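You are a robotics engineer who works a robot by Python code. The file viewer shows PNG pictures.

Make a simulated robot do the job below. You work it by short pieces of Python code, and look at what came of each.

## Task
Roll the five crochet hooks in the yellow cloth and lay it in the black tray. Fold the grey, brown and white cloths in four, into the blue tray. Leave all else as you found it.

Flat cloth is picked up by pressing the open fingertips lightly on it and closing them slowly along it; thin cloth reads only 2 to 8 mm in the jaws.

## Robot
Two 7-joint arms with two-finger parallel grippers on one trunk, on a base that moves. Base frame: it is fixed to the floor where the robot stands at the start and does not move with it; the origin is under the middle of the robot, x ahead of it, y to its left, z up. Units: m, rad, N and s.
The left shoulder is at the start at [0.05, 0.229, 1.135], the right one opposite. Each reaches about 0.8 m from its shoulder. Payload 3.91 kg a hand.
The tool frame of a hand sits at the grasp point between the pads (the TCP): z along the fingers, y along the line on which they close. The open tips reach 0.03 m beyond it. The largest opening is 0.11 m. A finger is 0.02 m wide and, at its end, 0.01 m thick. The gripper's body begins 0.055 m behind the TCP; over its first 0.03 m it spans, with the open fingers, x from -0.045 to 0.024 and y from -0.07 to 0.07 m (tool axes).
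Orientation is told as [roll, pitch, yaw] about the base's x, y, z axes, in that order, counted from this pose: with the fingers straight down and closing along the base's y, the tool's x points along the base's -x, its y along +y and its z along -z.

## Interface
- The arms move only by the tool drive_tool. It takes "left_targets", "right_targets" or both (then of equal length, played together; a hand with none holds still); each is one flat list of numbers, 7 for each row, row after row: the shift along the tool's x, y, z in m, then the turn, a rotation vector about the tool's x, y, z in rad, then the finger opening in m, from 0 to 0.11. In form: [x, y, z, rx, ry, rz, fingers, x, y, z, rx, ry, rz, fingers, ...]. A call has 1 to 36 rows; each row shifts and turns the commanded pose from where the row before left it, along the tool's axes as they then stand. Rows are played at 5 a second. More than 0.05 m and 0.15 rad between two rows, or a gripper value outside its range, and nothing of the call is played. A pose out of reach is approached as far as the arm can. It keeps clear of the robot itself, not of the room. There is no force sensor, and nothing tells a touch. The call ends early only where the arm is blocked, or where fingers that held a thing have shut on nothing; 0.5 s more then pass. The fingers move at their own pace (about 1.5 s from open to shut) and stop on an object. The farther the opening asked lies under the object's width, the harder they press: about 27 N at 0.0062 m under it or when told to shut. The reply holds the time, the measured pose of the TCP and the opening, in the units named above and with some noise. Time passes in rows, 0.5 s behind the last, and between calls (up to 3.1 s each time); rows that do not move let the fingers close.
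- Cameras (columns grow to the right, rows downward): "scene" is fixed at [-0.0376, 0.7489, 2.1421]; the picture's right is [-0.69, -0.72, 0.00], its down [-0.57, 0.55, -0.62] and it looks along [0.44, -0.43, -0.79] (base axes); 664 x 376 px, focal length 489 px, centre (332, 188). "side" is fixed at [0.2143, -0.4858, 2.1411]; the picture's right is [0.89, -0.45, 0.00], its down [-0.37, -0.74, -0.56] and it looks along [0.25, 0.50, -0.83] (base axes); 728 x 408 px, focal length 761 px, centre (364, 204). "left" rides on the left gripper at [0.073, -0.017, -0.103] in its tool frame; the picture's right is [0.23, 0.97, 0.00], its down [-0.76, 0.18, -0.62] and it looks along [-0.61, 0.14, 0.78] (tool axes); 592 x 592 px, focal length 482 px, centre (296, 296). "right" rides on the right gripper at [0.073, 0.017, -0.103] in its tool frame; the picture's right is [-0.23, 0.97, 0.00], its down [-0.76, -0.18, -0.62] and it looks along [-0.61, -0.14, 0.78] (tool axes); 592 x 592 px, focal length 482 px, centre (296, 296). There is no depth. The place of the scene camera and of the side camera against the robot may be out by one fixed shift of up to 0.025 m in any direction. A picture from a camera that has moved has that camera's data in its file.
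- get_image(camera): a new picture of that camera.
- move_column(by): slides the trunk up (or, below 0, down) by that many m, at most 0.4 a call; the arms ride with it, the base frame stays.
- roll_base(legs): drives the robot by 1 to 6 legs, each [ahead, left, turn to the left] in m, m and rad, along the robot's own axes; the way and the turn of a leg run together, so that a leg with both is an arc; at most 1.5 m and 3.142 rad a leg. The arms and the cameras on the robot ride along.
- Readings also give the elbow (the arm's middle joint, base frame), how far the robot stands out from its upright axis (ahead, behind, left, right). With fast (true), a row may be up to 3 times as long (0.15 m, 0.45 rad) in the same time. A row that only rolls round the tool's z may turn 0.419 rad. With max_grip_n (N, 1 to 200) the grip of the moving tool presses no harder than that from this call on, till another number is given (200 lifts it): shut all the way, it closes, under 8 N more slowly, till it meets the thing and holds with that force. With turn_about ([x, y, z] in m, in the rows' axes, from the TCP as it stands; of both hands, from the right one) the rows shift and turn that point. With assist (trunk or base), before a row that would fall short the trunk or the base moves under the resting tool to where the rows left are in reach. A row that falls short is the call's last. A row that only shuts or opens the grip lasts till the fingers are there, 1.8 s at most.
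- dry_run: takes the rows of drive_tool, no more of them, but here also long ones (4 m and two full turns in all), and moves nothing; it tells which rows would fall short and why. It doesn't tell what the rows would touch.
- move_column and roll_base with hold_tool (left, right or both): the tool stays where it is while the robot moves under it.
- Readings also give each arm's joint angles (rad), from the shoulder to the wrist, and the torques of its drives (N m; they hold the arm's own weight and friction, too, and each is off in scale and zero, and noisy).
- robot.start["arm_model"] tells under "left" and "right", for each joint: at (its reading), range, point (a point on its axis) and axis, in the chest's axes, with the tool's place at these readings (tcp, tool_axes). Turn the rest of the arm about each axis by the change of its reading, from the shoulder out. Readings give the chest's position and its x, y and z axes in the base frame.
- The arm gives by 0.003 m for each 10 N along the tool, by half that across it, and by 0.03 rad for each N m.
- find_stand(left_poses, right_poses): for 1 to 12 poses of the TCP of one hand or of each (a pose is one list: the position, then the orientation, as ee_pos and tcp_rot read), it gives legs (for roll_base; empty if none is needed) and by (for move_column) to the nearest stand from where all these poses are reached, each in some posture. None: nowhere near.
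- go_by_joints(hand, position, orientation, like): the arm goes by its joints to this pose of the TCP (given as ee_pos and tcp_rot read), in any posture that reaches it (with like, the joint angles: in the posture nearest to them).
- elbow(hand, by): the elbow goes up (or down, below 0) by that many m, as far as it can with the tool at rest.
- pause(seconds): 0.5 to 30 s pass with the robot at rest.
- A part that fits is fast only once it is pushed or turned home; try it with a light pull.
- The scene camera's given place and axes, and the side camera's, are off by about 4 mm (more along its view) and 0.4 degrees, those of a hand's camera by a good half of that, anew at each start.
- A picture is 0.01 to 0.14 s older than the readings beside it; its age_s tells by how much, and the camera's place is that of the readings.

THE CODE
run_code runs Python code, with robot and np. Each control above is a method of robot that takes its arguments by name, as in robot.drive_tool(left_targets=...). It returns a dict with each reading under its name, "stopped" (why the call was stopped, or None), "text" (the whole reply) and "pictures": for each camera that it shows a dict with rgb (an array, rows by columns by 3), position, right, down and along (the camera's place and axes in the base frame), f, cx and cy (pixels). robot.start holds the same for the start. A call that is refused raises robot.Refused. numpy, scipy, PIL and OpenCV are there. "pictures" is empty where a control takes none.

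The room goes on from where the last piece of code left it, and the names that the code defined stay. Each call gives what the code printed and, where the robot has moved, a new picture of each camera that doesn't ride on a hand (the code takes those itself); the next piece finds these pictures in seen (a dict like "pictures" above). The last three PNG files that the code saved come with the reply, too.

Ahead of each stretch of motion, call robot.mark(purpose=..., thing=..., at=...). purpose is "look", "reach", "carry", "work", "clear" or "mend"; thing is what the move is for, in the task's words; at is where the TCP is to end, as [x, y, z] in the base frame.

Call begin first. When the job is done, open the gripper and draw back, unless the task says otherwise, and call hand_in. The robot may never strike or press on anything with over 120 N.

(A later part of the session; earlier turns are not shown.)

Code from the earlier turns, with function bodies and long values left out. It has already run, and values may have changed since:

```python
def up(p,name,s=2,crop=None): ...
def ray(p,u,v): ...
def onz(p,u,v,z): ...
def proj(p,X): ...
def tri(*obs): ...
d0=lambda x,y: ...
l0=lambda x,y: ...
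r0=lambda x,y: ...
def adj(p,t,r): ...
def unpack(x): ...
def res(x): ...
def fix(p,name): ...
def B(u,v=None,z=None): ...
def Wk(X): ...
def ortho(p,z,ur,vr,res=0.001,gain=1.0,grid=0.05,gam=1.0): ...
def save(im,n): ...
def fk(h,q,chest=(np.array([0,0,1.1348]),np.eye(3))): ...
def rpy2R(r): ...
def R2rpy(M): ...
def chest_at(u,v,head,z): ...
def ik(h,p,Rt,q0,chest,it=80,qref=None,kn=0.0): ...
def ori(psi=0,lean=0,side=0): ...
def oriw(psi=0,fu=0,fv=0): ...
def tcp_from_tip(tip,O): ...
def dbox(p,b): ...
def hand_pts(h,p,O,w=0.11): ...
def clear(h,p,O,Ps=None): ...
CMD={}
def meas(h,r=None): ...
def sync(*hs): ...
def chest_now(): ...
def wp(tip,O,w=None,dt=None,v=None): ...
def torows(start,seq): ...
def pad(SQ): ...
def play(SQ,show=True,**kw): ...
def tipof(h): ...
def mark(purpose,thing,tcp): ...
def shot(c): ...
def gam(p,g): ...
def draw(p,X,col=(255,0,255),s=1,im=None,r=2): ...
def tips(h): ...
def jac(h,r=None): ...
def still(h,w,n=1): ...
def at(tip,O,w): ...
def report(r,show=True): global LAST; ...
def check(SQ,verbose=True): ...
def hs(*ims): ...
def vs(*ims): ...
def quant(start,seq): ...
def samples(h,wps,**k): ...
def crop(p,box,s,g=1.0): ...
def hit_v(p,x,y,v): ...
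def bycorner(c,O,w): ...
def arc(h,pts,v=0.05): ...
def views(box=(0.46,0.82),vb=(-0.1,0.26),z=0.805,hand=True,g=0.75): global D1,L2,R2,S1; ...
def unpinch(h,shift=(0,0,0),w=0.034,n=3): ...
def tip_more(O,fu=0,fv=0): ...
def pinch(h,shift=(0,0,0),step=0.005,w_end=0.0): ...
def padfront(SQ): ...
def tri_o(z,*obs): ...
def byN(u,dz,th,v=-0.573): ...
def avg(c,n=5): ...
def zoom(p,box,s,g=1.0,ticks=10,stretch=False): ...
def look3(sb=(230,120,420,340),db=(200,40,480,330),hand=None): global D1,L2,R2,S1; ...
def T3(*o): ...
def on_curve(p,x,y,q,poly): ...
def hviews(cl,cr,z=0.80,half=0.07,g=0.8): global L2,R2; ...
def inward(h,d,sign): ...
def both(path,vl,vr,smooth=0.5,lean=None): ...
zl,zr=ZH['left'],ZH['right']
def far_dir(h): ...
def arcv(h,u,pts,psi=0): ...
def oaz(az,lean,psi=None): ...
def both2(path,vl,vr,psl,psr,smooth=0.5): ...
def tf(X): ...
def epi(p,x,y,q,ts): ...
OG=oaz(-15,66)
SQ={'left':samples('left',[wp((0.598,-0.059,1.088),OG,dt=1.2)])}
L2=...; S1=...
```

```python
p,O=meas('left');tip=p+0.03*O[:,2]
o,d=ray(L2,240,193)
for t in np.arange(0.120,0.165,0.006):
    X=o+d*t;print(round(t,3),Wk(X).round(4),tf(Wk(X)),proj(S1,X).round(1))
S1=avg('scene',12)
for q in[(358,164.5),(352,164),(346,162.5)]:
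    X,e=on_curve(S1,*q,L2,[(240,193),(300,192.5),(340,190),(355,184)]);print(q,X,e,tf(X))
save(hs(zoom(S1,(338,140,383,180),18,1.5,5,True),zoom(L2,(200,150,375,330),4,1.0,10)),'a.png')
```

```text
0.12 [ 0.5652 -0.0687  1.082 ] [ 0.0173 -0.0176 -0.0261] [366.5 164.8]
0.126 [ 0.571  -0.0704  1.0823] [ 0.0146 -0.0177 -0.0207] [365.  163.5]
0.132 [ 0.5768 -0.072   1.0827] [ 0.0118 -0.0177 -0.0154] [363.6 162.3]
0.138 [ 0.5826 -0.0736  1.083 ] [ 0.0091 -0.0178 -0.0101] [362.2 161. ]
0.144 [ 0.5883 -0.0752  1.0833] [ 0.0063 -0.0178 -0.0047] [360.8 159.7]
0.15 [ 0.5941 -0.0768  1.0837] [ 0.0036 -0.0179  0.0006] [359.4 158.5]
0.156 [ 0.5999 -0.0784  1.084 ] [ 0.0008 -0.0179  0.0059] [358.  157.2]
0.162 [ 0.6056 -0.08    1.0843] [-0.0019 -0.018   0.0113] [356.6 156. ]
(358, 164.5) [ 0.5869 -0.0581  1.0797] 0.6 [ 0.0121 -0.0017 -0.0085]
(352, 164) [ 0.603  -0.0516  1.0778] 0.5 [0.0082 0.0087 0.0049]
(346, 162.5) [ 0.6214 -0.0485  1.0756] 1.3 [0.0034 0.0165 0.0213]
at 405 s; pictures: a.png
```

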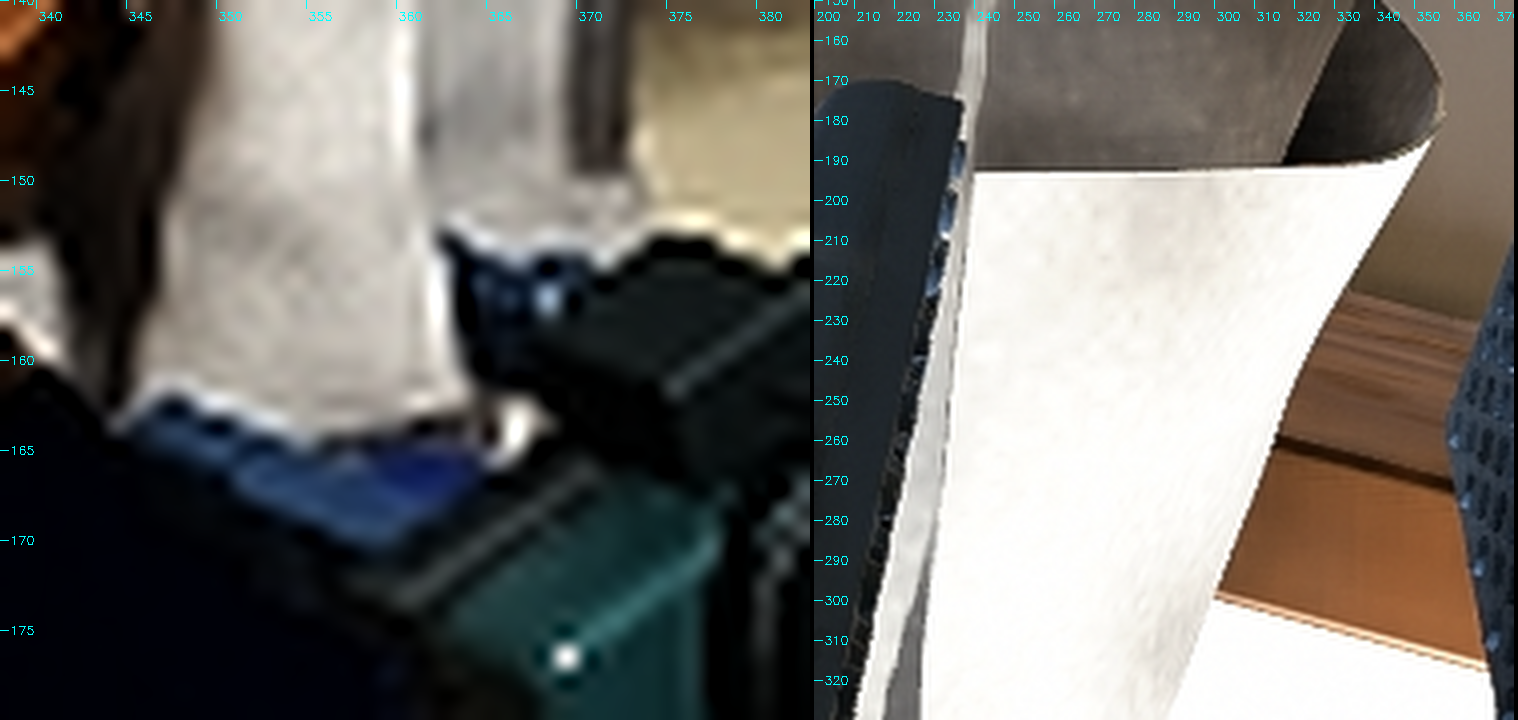

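```python
O=CMD['left'][1];sh=-O[:,1]*0.013-O[:,2]*0.004+O[:,0]*0.003
mark('reach','white cloth (second corner)',CMD['left'][0]+sh)
play({'left':pinch('left',sh,step=0.007)})
S1=avg('scene',6);L2=avg('left',2)
save(hs(zoom(S1,(325,100,395,200),8.5,1.3,10,True),zoom(L2,(130,20,450,370),2.5,1.0,20)),'a.png')
```

```text
t 407.2 stopped: None | chest [0.154 0.071 1.135]
  left tip [ 0.5909 -0.0709  1.086 ] err [ 1.  -0.6 -0.9] rot 0.004 w 0.0018 elbow [0.51 0.26 1.16] q [ 1.64 -0.07 -1.48  1.95  0.51 -1.77  1.6 ] tq [10.87, 0.01, 6.29, -0.44] ('shelf', 0.093)
  right tip [ 0.61   -0.104   1.3066] err [-1.   1.2  1.6] rot 0.005 w 0.0018 elbow [ 0.36 -0.31  1.35] q [ 2.52  0.57 -1.64  1.63  1.7  -1.83  1.05] tq [8.85, -1.6, 4.57, -4.0] ('shelf', 0.243)
at 407 s; pictures: scene, side, a.png
```

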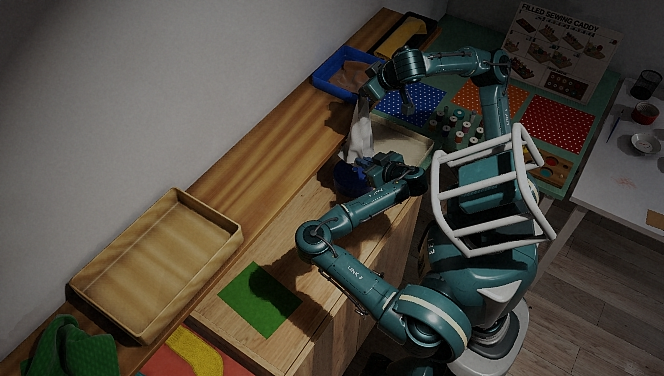

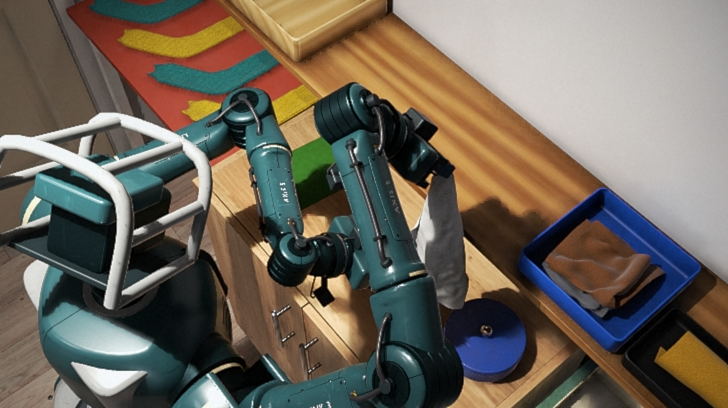

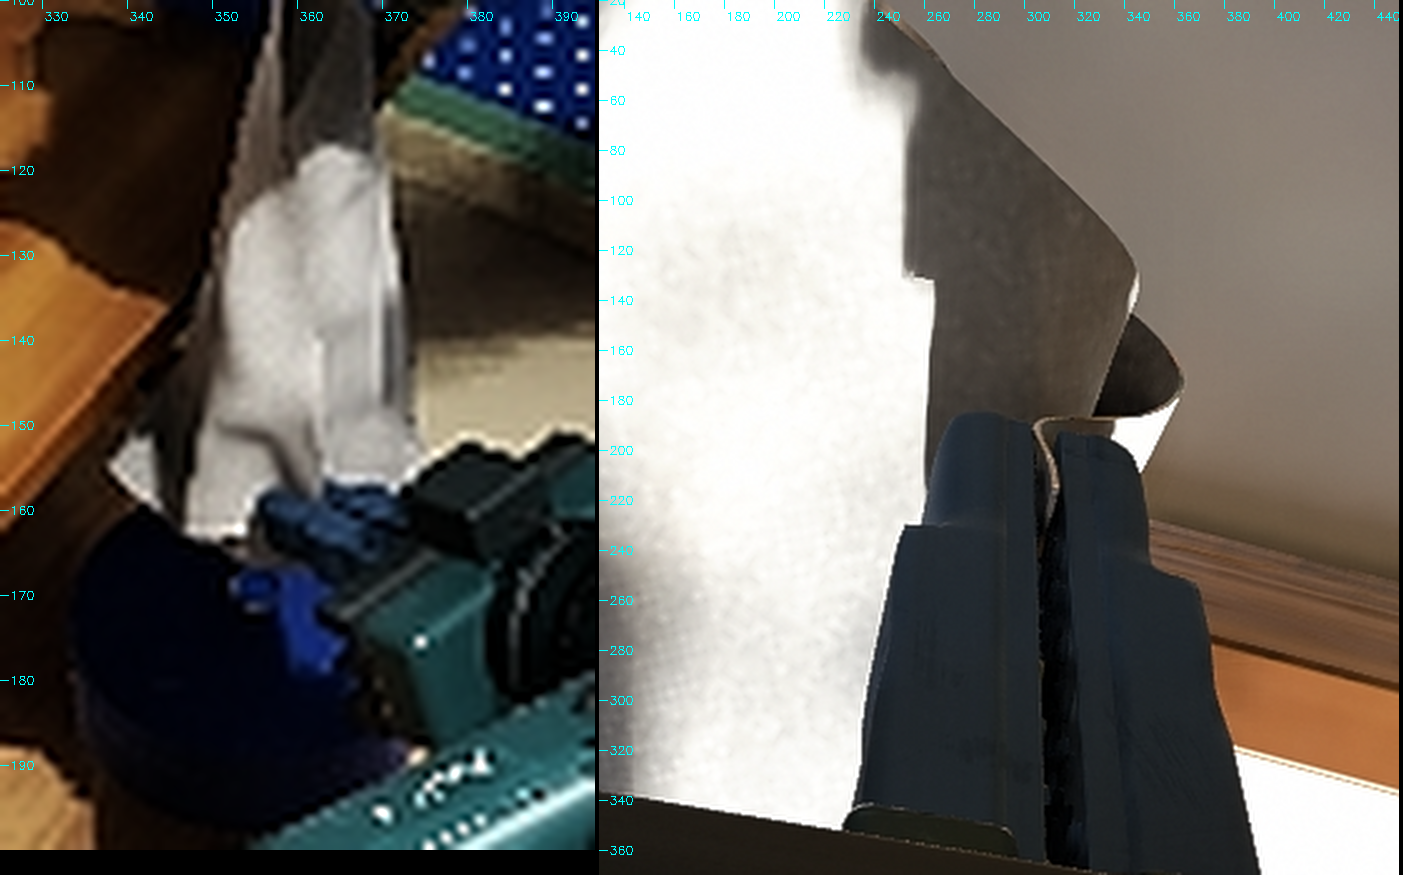

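```python
SQ={'right':samples('right',[wp((0.578,-0.095,1.255),oriw(30,34,0),dt=1.3),wp((0.555,-0.06,1.16),oriw(62,24,14),dt=1.3),wp((0.545,-0.035,1.095),oriw(90,12,24),dt=1.2)],smooth=0.6),
    'left':samples('left',[wp((0.56,0.03,1.08),oaz(-48,50),dt=1.3),wp((0.55,0.13,1.075),oriw(-76,14,-32),dt=1.3),wp((0.545,0.18,1.094),oriw(-90,12,-18),dt=1.2)],smooth=0.6)}
print([round(float(np.linalg.norm((a[0]+0.03*a[1][:,2])-(b[0]+0.03*b[1][:,2]))),3) for a,b in zip(SQ['left'],SQ['right'])])
if check(SQ):
    mark('work','white cloth (spread it)',SQ['left'][-1][0]);play(SQ)
```

```text
[0.221, 0.219, 0.216, 0.214, 0.213, 0.212, 0.213, 0.212, 0.21, 0.207, 0.204, 0.203, 0.204, 0.205, 0.206, 0.206, 0.206, 0.207, 0.21, 0.212, 0.214, 0.215]
right 22 rows; step [0.015 0.091] ikerr 0.0002 clear ('shelf', 0.076, 21) q [ 1.98  0.92 -1.48  2.1   1.94 -1.33 -0.33]
left 22 rows; step [0.017 0.098] ikerr 0.0001 clear ('shelf', 0.064, 14) q [ 1.73  0.82 -1.17  2.08  1.81 -1.6  -0.23]
hands apart (0.12, 1) | every row is in reach
t 412.2 stopped: None | chest [0.154 0.071 1.135]
  left tip [0.5454 0.1787 1.0941] err [ 0.4 -1.4  0.1] rot 0.003 w 0.0018 elbow [0.43 0.51 1.18] q [ 1.73  0.81 -1.16  2.08  1.8  -1.61 -0.23] tq [10.66, -0.75, 5.33, -1.7] ('shelf', 0.079)
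  right tip [ 0.5442 -0.0348  1.0963] err [-0.9  0.2  1.2] rot 0.005 w 0.0018 elbow [ 0.39 -0.39  1.22] q [ 1.98  0.92 -1.48  2.11  1.94 -1.32 -0.33] tq [9.25, -2.31, 5.81, -2.82] ('shelf', 0.078)
at 412 s; pictures: scene, side
```

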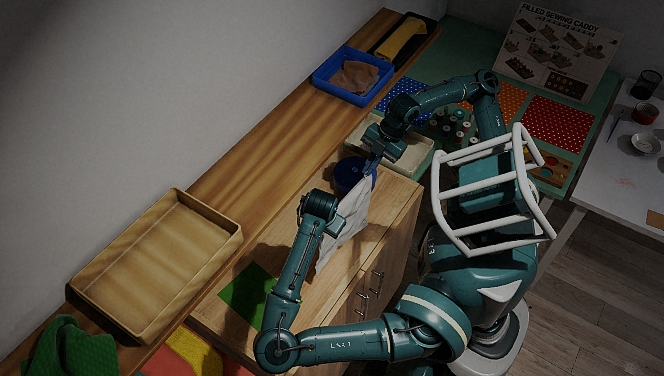

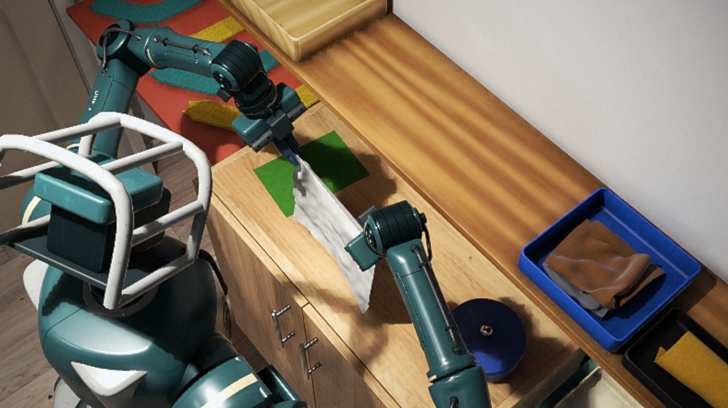

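```python
S1=avg('scene',4);D1=avg('side',3);R2=shot('right');L2=shot('left')
save(hs(zoom(S1,(290,150,410,290),6,0.7,10),zoom(D1,(260,130,450,340),4,0.9,10)),'a.png')
save(hs(gam(L2,0.9)['rgb'],gam(R2,0.9)['rgb']),'b.png')
```

```text
at 413 s; pictures: a.png, b.png
```

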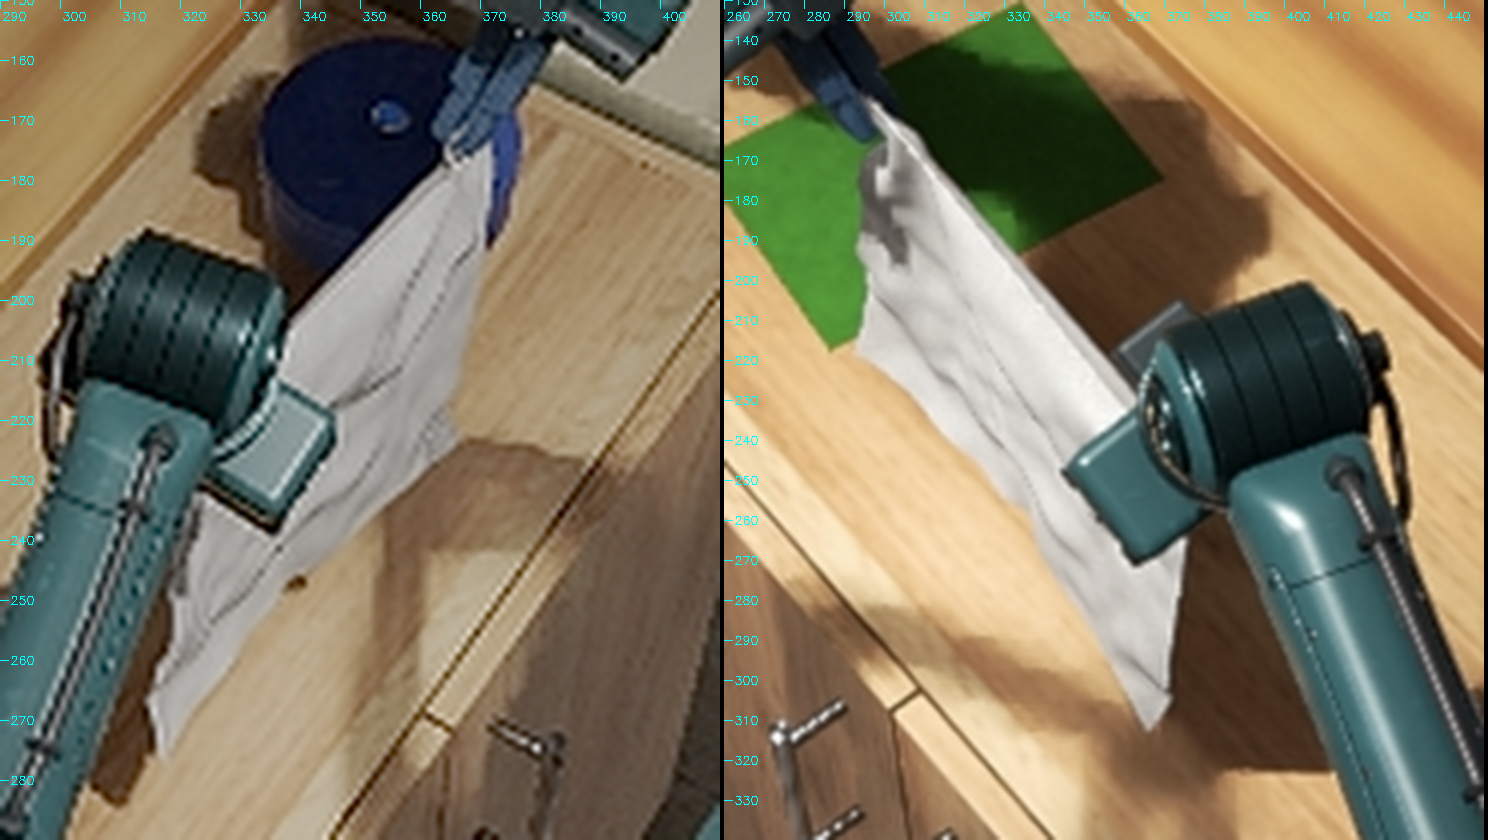

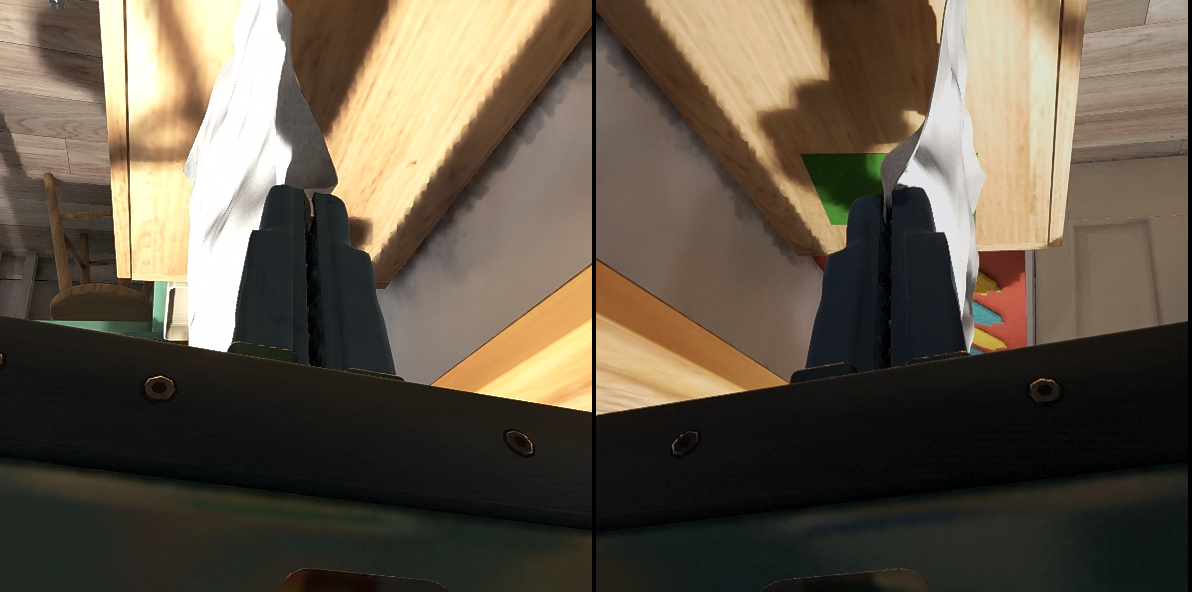

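```python
print('LL',T3((S1,317,276),(D1,293,218)));print('LR',T3((S1,366,224),(D1,366,313)))
path=[(0.503,0.248,6,20,1.0),(0.546,0.212,11,19,0.7),(0.598,0.170,19,18,0.8),(0.66,0.105,28,17,1.2)]
SQ=both2(path,0.181,-0.036,-90,90)
print(check(SQ))
```

```text
LL (array([0.5448, 0.2145, 0.8763]), [0.0025, 0.0025])
LR (array([ 0.529 , -0.0308,  0.8548]), [0.0006, 0.0006])
left 21 rows; step [0.016 0.035] ikerr 0.0001 clear ('shelf', 0.021, 16) q [ 1.33  0.82 -1.44  2.    1.04 -1.14 -0.32]
right 21 rows; step [0.016 0.035] ikerr 0.0002 clear ('shelf', 0.02, 16) q [ 1.63  0.8  -1.8   2.    1.12 -0.96 -0.2 ]
hands apart (0.169, 20) | every row is in reach
True
at 413 s; pictures: scene, side
```

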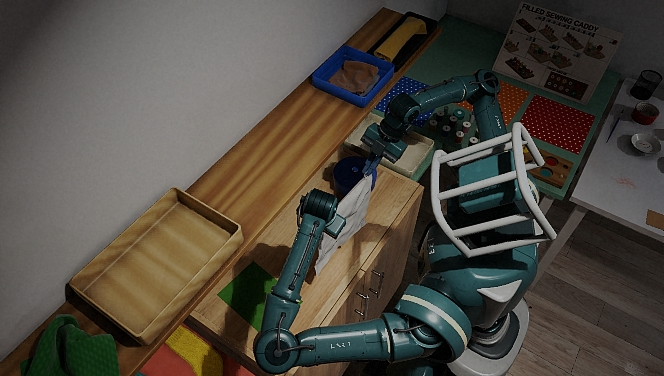

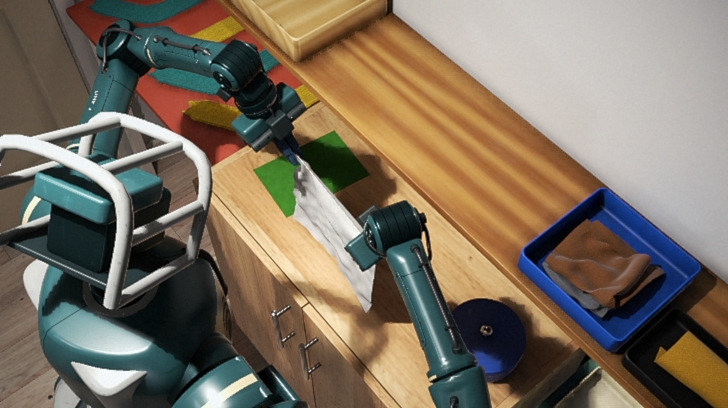

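```python
pr=[(0.503,0.262,6,24,1.0),(0.546,0.226,13,24,0.7),(0.598,0.182,23,23,0.8),(0.66,0.112,31,22,1.25)]
pl=[(0.503,0.246,6,17,1.0),(0.546,0.210,13,15,0.7),(0.598,0.166,23,14,0.8),(0.66,0.097,31,12,1.25)]
SQ={'left':samples('left',[wp((u,0.179,zl+dz),oriw(-90,fu,-le),dt=dt) for u,dz,fu,le,dt in pl],smooth=0.5),
    'right':samples('right',[wp((u,-0.036,zr+dz),oriw(90,fu,le),dt=dt) for u,dz,fu,le,dt in pr],smooth=0.5)}
if check(SQ):
    mark('work','white cloth (lay the lower half)',SQ['right'][-1][0]);play(SQ)
    views(box=(0.46,0.80),vb=(-0.12,0.28),z=0.80,g=0.9)
```

```text
left 22 rows; step [0.016 0.042] ikerr 0.0002 clear ('shelf', 0.032, 17) q [ 1.35  0.77 -1.5   2.03  0.92 -1.21 -0.23]
right 22 rows; step [0.016 0.042] ikerr 0.0001 clear ('shelf', 0.025, 16) q [ 1.59  0.86 -1.77  2.04  1.05 -0.87 -0.19]
hands apart (0.167, 21) | every row is in reach
t 418.1 stopped: None | chest [0.154 0.071 1.135]
  left tip [0.6608 0.1781 0.895 ] err [ 0.7 -1.   0.2] rot 0.006 w 0.0018 elbow [0.44 0.5  1.08] q [ 1.34  0.76 -1.49  2.02  0.92 -1.22 -0.23] tq [12.1, 1.22, 6.43, 0.96] ('shelf', 0.05)
  right tip [ 0.6595 -0.0356  0.9122] err [-0.6  0.4  1. ] rot 0.002 w 0.0018 elbow [ 0.42 -0.38  1.14] q [ 1.6   0.86 -1.78  2.05  1.05 -0.87 -0.18] tq [11.66, -0.62, 7.11, -0.29] ('shelf', 0.034)
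at 418 s; pictures: scene, side, a.png, b.png
```

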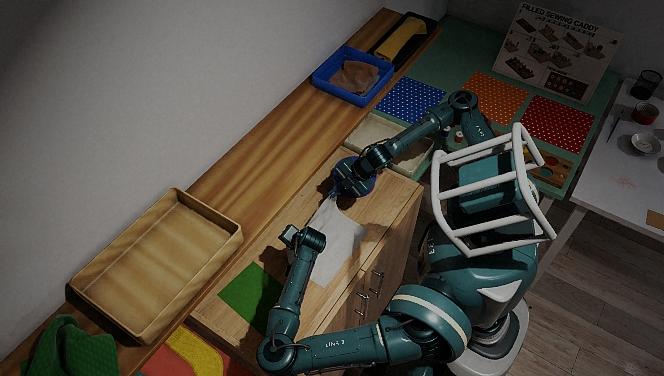

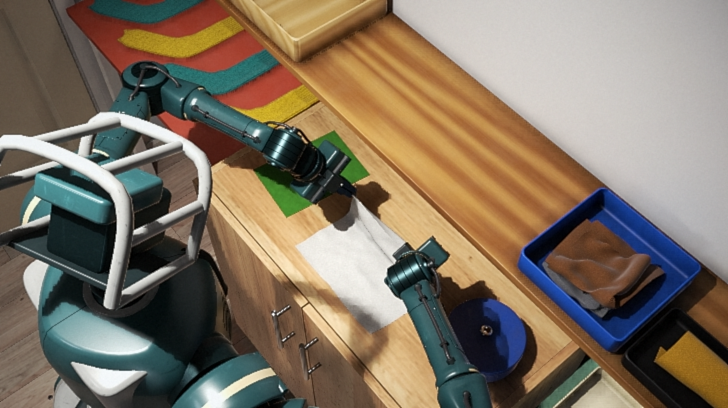

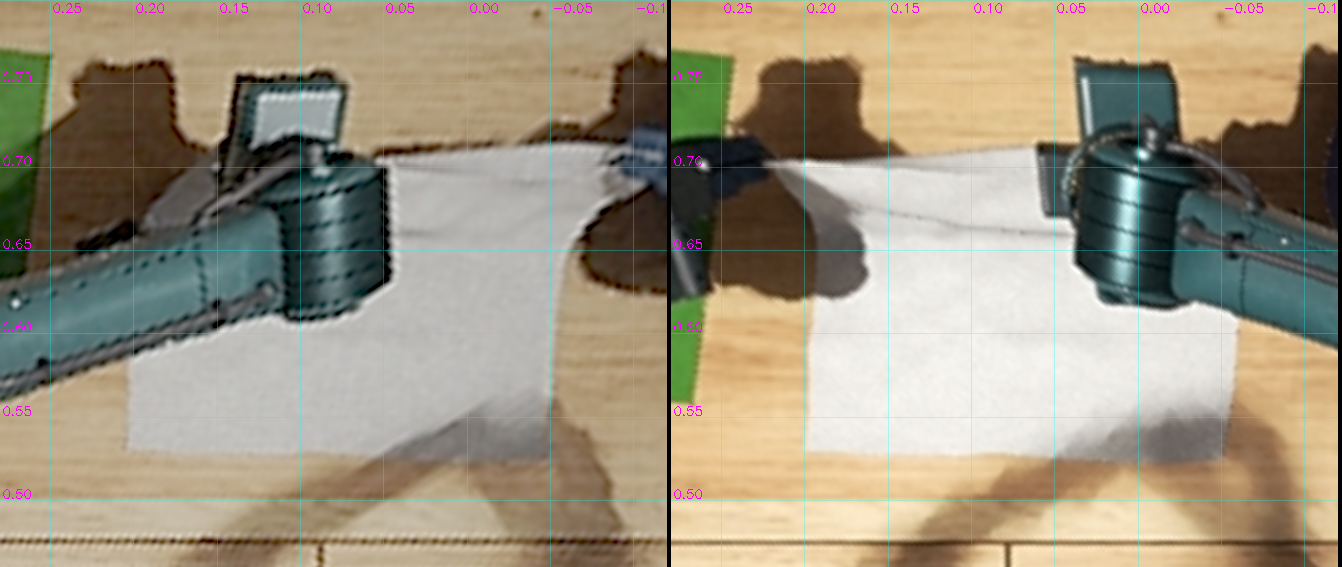

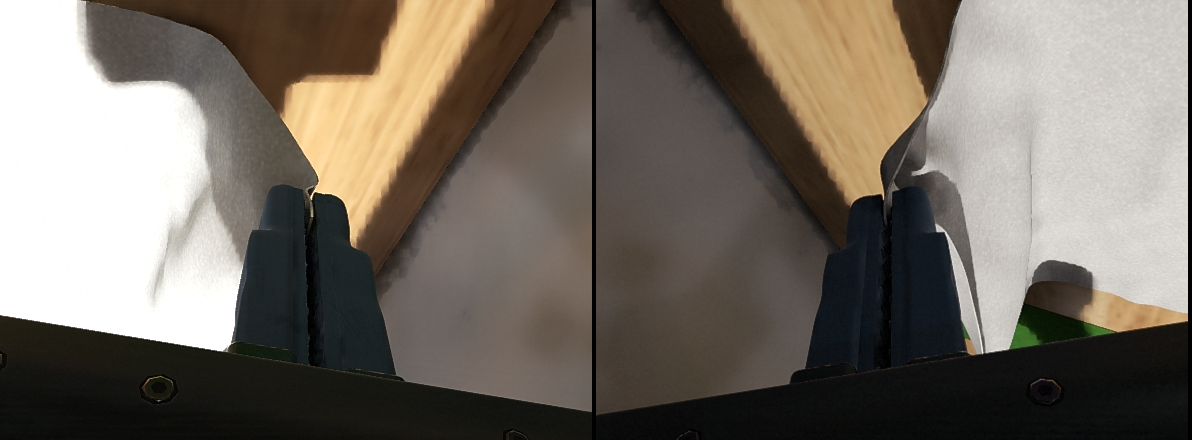

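```python
pl=[(0.645,0.180,0.094,30,11,.45),(0.614,0.182,0.084,31,10,.5),(0.586,0.184,0.060,33,9,.55),(0.567,0.185,0.034,36,8,.5),(0.560,0.185,0.016,38,8,.45)]
pr=[(0.638,-0.035,0.108,30,21,.45),(0.603,-0.034,0.096,31,20,.5),(0.572,-0.032,0.067,33,19,.55),(0.551,-0.031,0.036,36,18,.5),(0.543,-0.031,0.017,38,18,.45)]
SQ={'left':samples('left',[wp((u,v,zl+dz),oriw(-90,fu,-le),dt=dt) for u,v,dz,fu,le,dt in pl],smooth=0.5),
    'right':samples('right',[wp((u,v,zr+dz),oriw(90,fu,le),dt=dt) for u,v,dz,fu,le,dt in pr],smooth=0.5)}
if check(SQ):
    mark('work','white cloth (first fold)',SQ['right'][-1][0]);play(SQ)
    views(box=(0.46,0.72),vb=(-0.12,0.28),z=0.80,g=0.7)
    save(hs(ortho(L2,0.800,(0.49,0.67),(0.08,0.24),0.0003,grid=0.02,gam=0.7),ortho(R2,0.801,(0.49,0.67),(-0.10,0.06),0.0003,grid=0.02,gam=0.7)),'c.png')
```

```text
left 15 rows; step [0.013 0.02 ] ikerr 0.0002 clear ('cab', 0.042, 14) q [ 1.1   0.81 -1.7   2.32  0.33 -1.35  0.11]
right 15 rows; step [0.015 0.02 ] ikerr 0.0002 clear ('shelf', 0.036, 0) q [ 1.26  0.87 -1.92  2.37  0.24 -1.12  0.31]
hands apart (0.155, 12) | every row is in reach
t 421.7 stopped: None | chest [0.154 0.071 1.135]
  left tip [0.5604 0.1851 0.8136] err [ 0.5  0.1 -0.2] rot 0.004 w 0.0018 elbow [0.41 0.51 1.03] q [ 1.12  0.81 -1.72  2.32  0.34 -1.35  0.12] tq [9.12, 0.74, 4.99, 2.87] ('cab', 0.042)
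  right tip [ 0.5423 -0.0308  0.8171] err [-0.7  0.2  0.9] rot 0.003 w 0.0018 elbow [ 0.4  -0.38  1.06] q [ 1.25  0.87 -1.92  2.38  0.24 -1.13  0.3 ] tq [8.43, -0.1, 5.45, 1.27] ('cab', 0.045)
at 422 s; pictures: scene, side, a.png, b.png, c.png
```

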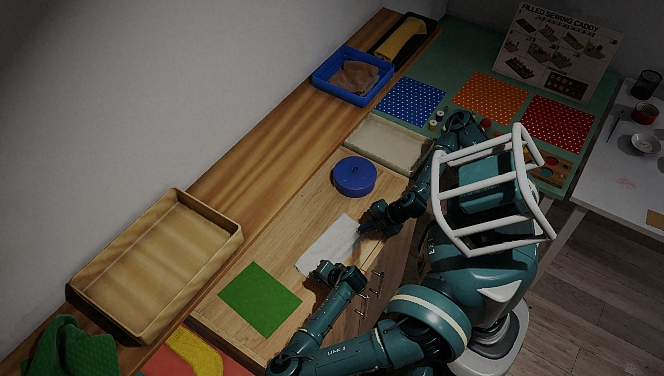

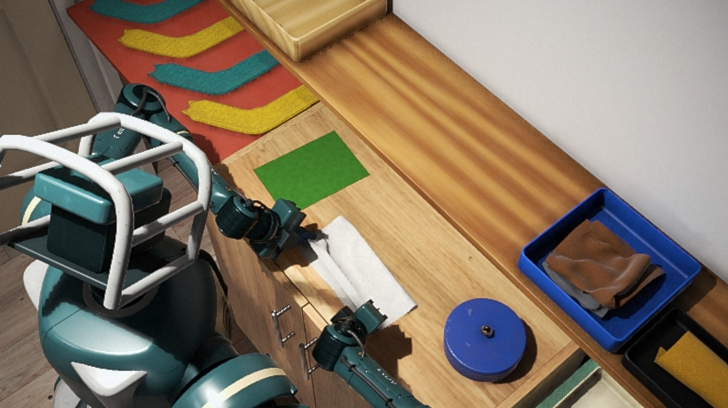

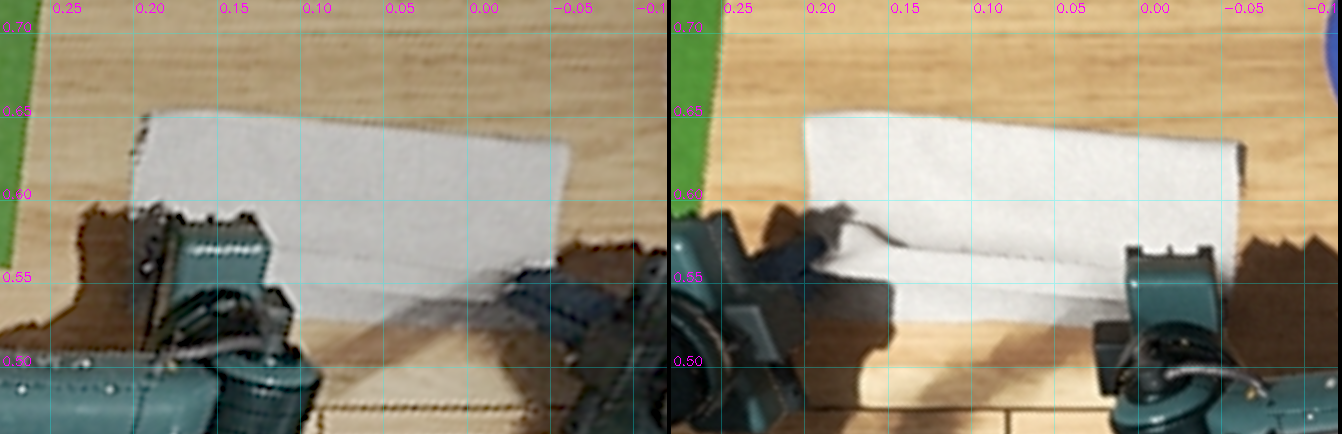

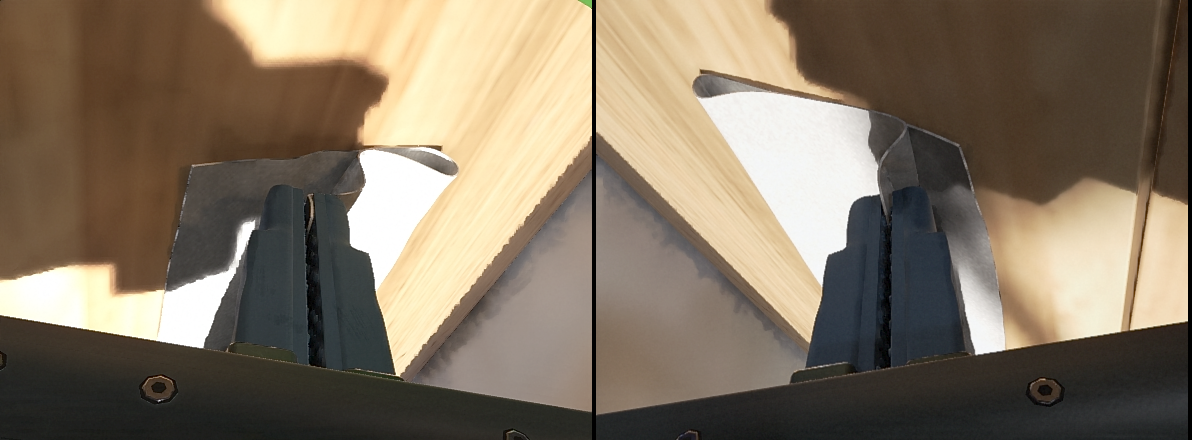

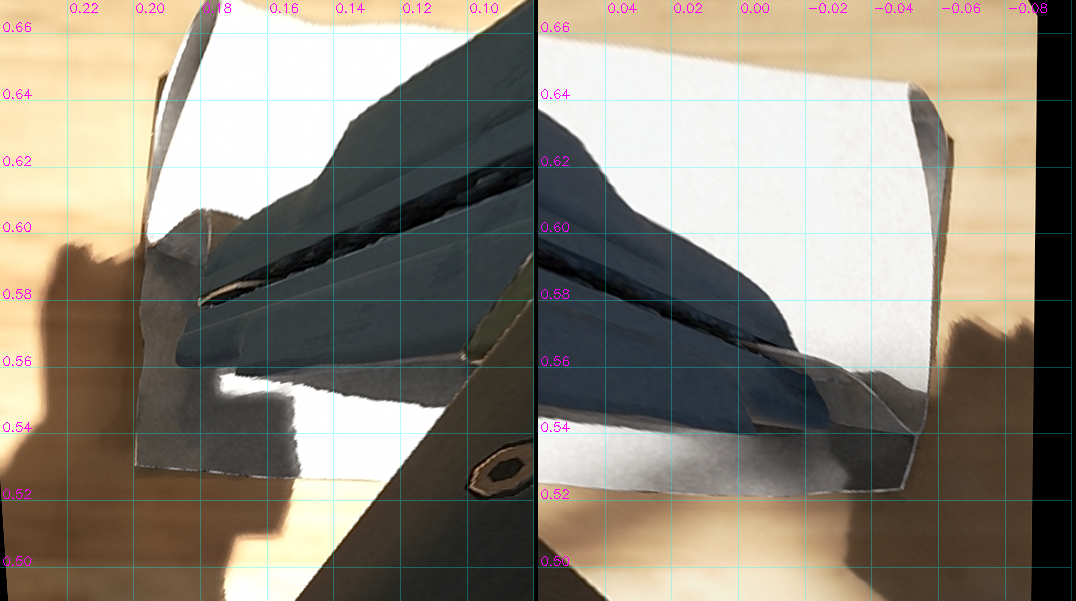

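```python
SQ={}
for h,tip,O,O2 in(('left',(0.551,0.186,zl+0.012),oriw(-90,39,-8),oriw(-86,26,-10)),('right',(0.540,-0.033,zr+0.013),oriw(90,38,18),oriw(88,26,14))):
    low=np.array([-1,0,0]);out=[-0.021,0,0.001]
    s0=samples(h,[wp(tip,O,dt=0.4)],smooth=0.2)
    p=s0[-1][0];d=-O[:,1]*np.sign(O[:,1]@low)
    s1=[(p+d*0.004,O,0.012),(p+d*0.006,O,0.016),(p+d*0.006,O,0.016)]
    t=s1[-1][0]+0.03*O[:,2]
    s2=samples(h,[wp(t+out,O,dt=0.6),wp(t+np.array(out)*1.4+[0,0,0.03],O2,dt=0.6)],start=s1[-1])
    SQ[h]=s0+s1+s2
if check(SQ):
    mark('clear','white cloth',SQ['right'][-1][0]);play(SQ)
    views(box=(0.46,0.72),vb=(-0.12,0.28),z=0.80,g=0.8)
```

```text
left 14 rows; step [0.011 0.082] ikerr 0.0002 clear ('cab', 0.039, 1) q [ 1.2   0.86 -1.6   2.4   0.72 -1.37  0.1 ]
right 14 rows; step [0.011 0.075] ikerr 0.0002 clear ('cab', 0.041, 2) q [ 1.41  0.86 -1.84  2.44  0.71 -1.21  0.22]
hands apart (0.153, 13) | every row is in reach
t 424.8 stopped: None | chest [0.154 0.071 1.135]
  left tip [0.5278 0.1862 0.8448] err [ 1.5 -0.1 -0.2] rot 0.003 w 0.016 elbow [0.41 0.52 1.05] q [ 1.19  0.86 -1.59  2.4   0.72 -1.37  0.09] tq [9.36, 0.51, 5.1, 2.69] ('cab', 0.099)
  right tip [ 0.5152 -0.0339  0.8488] err [-0.2 -0.3  1.6] rot 0.007 w 0.016 elbow [ 0.42 -0.38  1.1 ] q [ 1.42  0.86 -1.85  2.44  0.71 -1.21  0.22] tq [8.71, -0.62, 5.26, 0.54] ('cab', 0.104)
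at 425 s; pictures: scene, side, a.png, b.png
```

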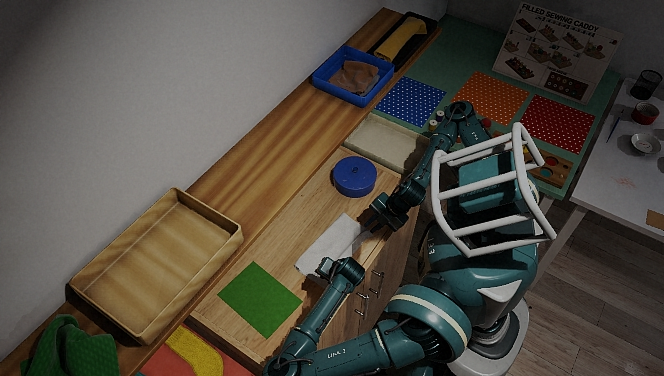

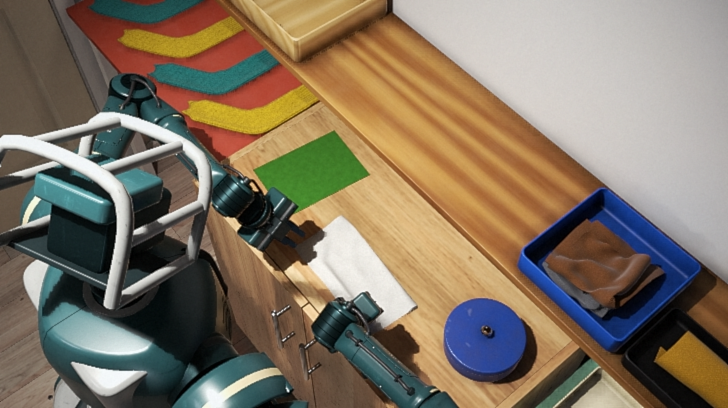

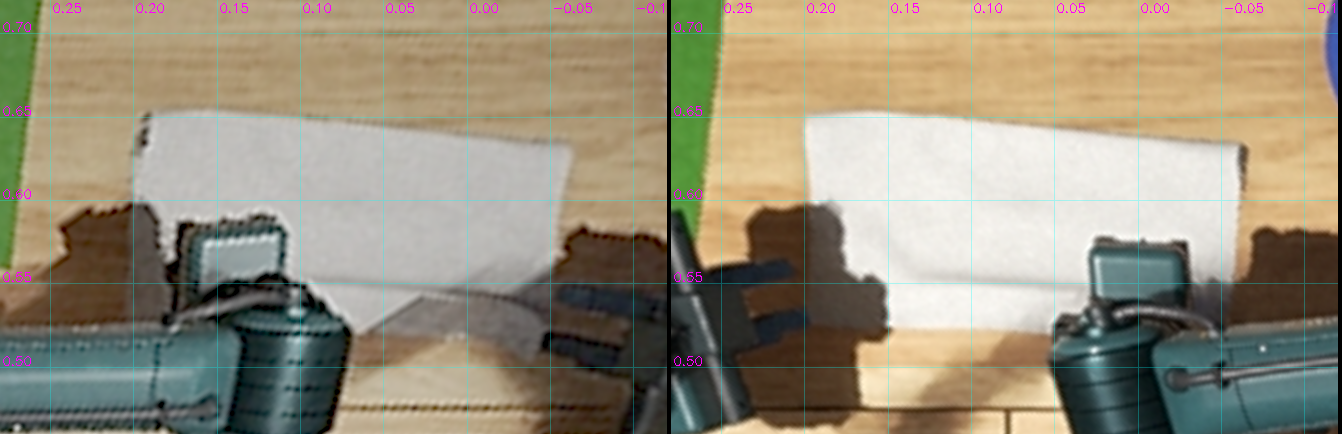

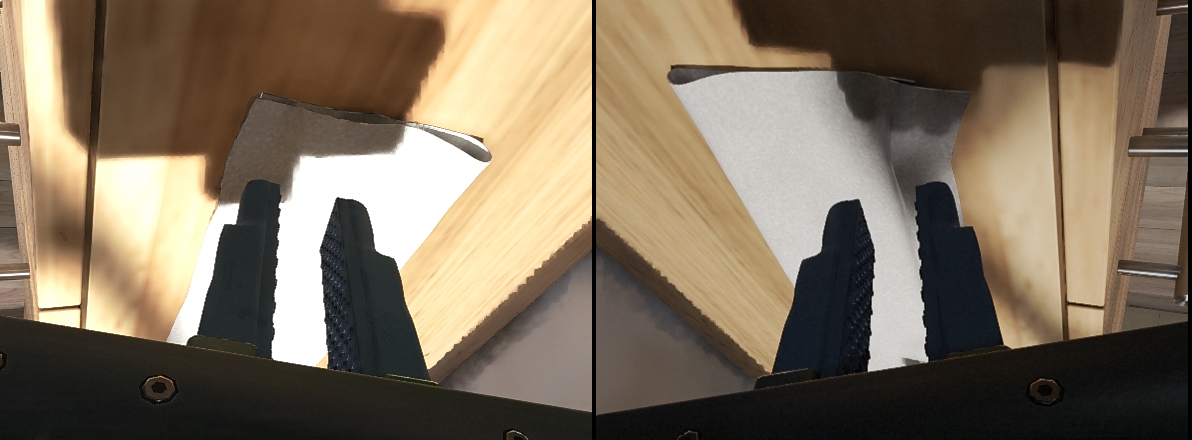

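```python
SQ={'left':samples('left',[wp((0.538,0.14,zl+0.062),oriw(-62,15,-8),0.026,dt=0.9),wp((0.558,0.0,zl+0.055),oriw(-10,2,0),0.035,dt=1.5),wp((0.56,-0.042,zl+0.035),oriw(0,0,2),0.035,dt=0.6)]),
    'right':samples('right',[wp((0.525,-0.10,zr+0.08),oriw(68,14,12),0.024,dt=0.7),wp((0.53,-0.24,zr+0.115),oriw(0,0,12),0.038,dt=1.9)])}
if check(SQ):
    mark('reach','white cloth (right short edge)',SQ['left'][-1][0]);play(SQ)
    L2=shot('left');R2=shot('right')
    save(hs(gam(L2,0.9)['rgb'],ortho(L2,0.799,(0.49,0.65),(-0.11,0.05),0.00027,grid=0.01,gam=0.9)),'b.png')
```

```text
left 17 rows; step [0.02  0.125] ikerr 0.0001 clear ('shelf', 0.059, 13) q [ 1.16 -0.14 -1.35  1.32  1.09 -1.76  1.37]
right 17 rows; step [0.022 0.13 ] ikerr 0.0001 clear ('shelf', 0.075, 14) q [ 1.64  1.37 -1.66  2.05  1.73 -1.41  0.66]
hands apart (0.084, 16) | every row is in reach
t 428.6 stopped: None | chest [0.154 0.071 1.137]
  left tip [ 0.5605 -0.042   0.8319] err [ 0.3 -0.1 -0.9] rot 0.005 w 0.033 elbow [0.48 0.24 1.02] q [ 1.14 -0.14 -1.34  1.32  1.07 -1.76  1.37] tq [12.1, -2.85, 5.09, 3.25] ('shelf', 0.06)
  right tip [ 0.5296 -0.2401  0.9155] err [-0.4 -0.1  1.3] rot 0.003 w 0.0381 elbow [ 0.28 -0.46  1.14] q [ 1.59  1.38 -1.61  2.05  1.73 -1.42  0.66] tq [7.92, -1.15, 6.4, -1.03] ('shelf', 0.075)
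at 429 s; pictures: scene, side, b.png
```

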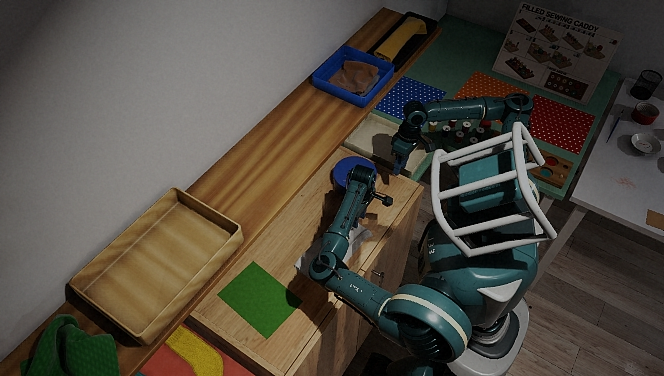

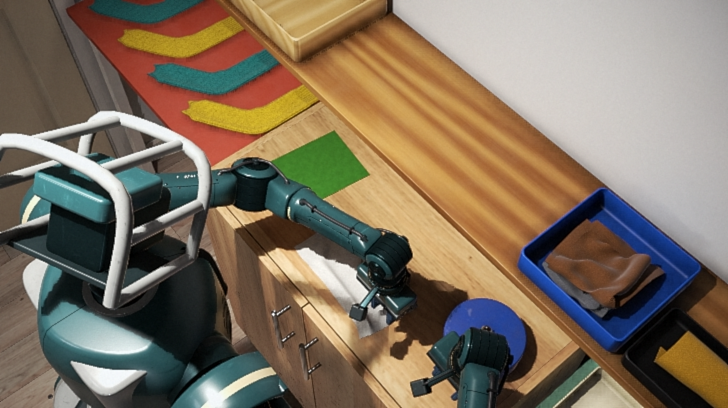

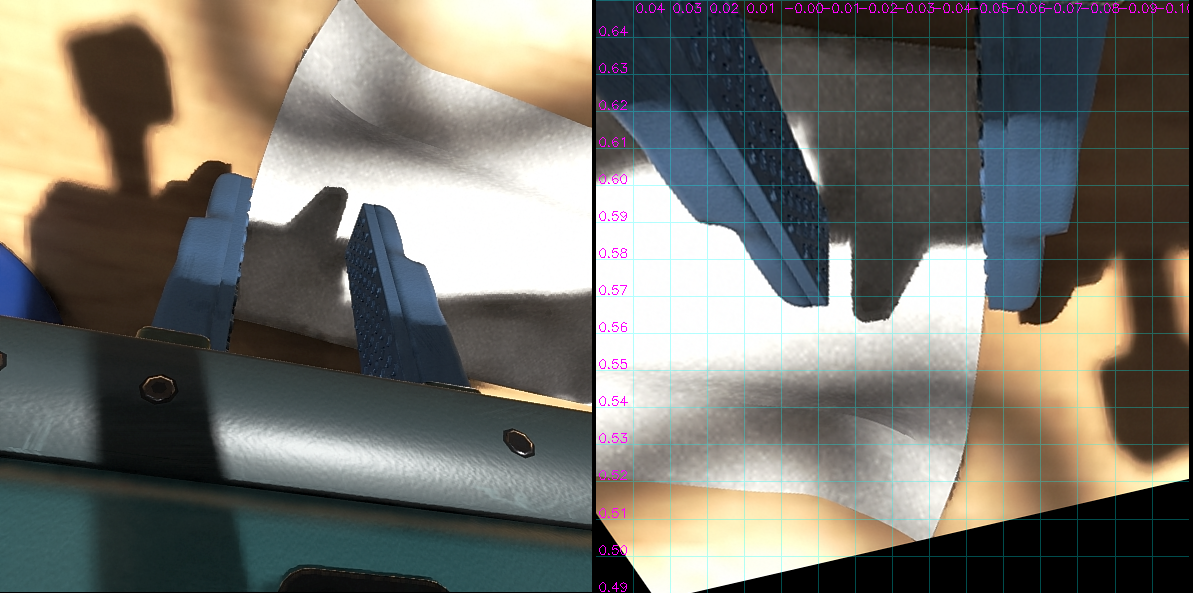

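```python
O=oriw(0,0,2.5)
SQ={'left':samples('left',[wp((0.561,-0.0465,zl+0.008),O,dt=0.5),wp((0.561,-0.0465,zl+0.0002),O,dt=0.5)])}
if check(SQ):
    mark('reach','white cloth (right short edge)',SQ['left'][-1][0]+[0,0.014,0]);play(SQ)
    La=shot('left')
    ez=meas('left')[0][2]-CMD['left'][0][2];print('z err',ez)
    save(zoom(La,(160,40,456,336),2,0.9,20),'b.png')
```

```text
left 7 rows; step [0.01  0.003] ikerr 0.0002 clear ('tin', 0.04, 6) q [ 1.1  -0.16 -1.39  1.25  1.04 -1.69  1.34]
hands apart (0.084, 6) | every row is in reach
t 430.1 stopped: None | chest [0.154 0.071 1.135]
  left tip [ 0.5624 -0.0463  0.7989] err [1.4 0.2 0.9] rot 0.003 w 0.033 elbow [0.48 0.23 1.01] q [ 1.12 -0.16 -1.4   1.25  1.07 -1.68  1.34] tq [10.69, -3.31, 4.09, 1.95] ('tin', 0.041)
  right tip [ 0.5297 -0.2399  0.9157] err [-0.3  0.1  1.5] rot 0.004 w 0.0381 elbow [ 0.28 -0.46  1.14] q [ 1.59  1.38 -1.61  2.05  1.73 -1.42  0.66] tq [7.24, -0.75, 6.38, -1.06] ('shelf', 0.075)
z err 0.0009285533525442702
at 430 s; pictures: scene, side, b.png
```

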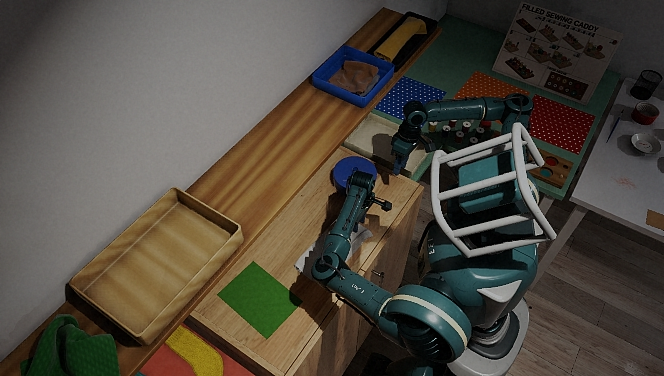

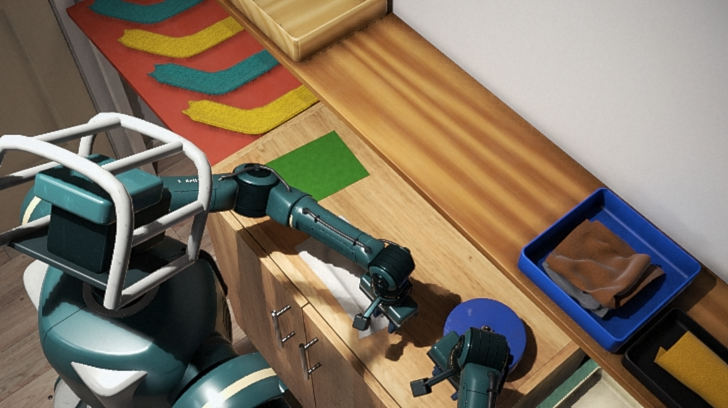

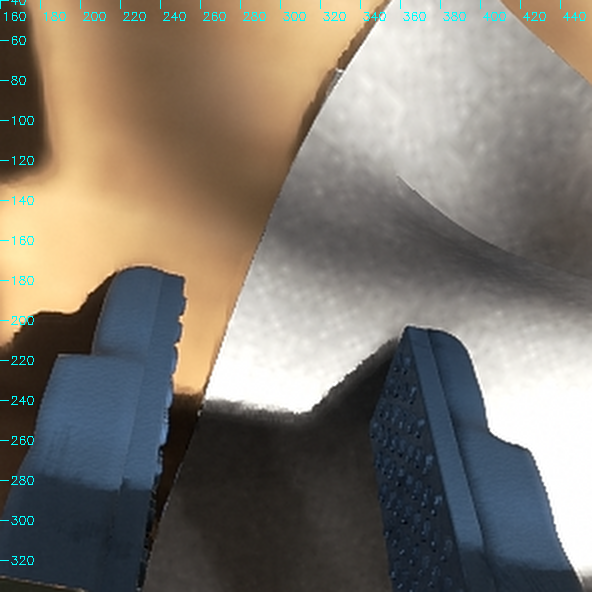

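```python
play({'left':pinch('left',(0,0.014,-0.0004))})
L2=shot('left');R2=shot('right')
save(hs(zoom(L2,(140,0,480,340),2,0.9,40),zoom(R2,(440,0,592,240),2.8,0.8,40)),'b.png')
```

```text
t 436.5 stopped: None | chest [0.154 0.071 1.135]
  left tip [ 0.5621 -0.0327  0.7994] err [ 1.  -0.1  1.8] rot 0.006 w 0.0029 elbow [0.48 0.25 1.  ] q [ 1.12 -0.11 -1.4   1.31  1.06 -1.69  1.36] tq [10.86, -2.43, 3.98, 2.24] ('tin', 0.045)
  right tip [ 0.5295 -0.2399  0.9157] err [-0.5  0.1  1.5] rot 0.004 w 0.0381 elbow [ 0.28 -0.46  1.14] q [ 1.59  1.38 -1.61  2.05  1.73 -1.42  0.66] tq [7.72, -0.95, 6.46, -0.94] ('shelf', 0.075)
at 437 s; pictures: scene, side, b.png
```

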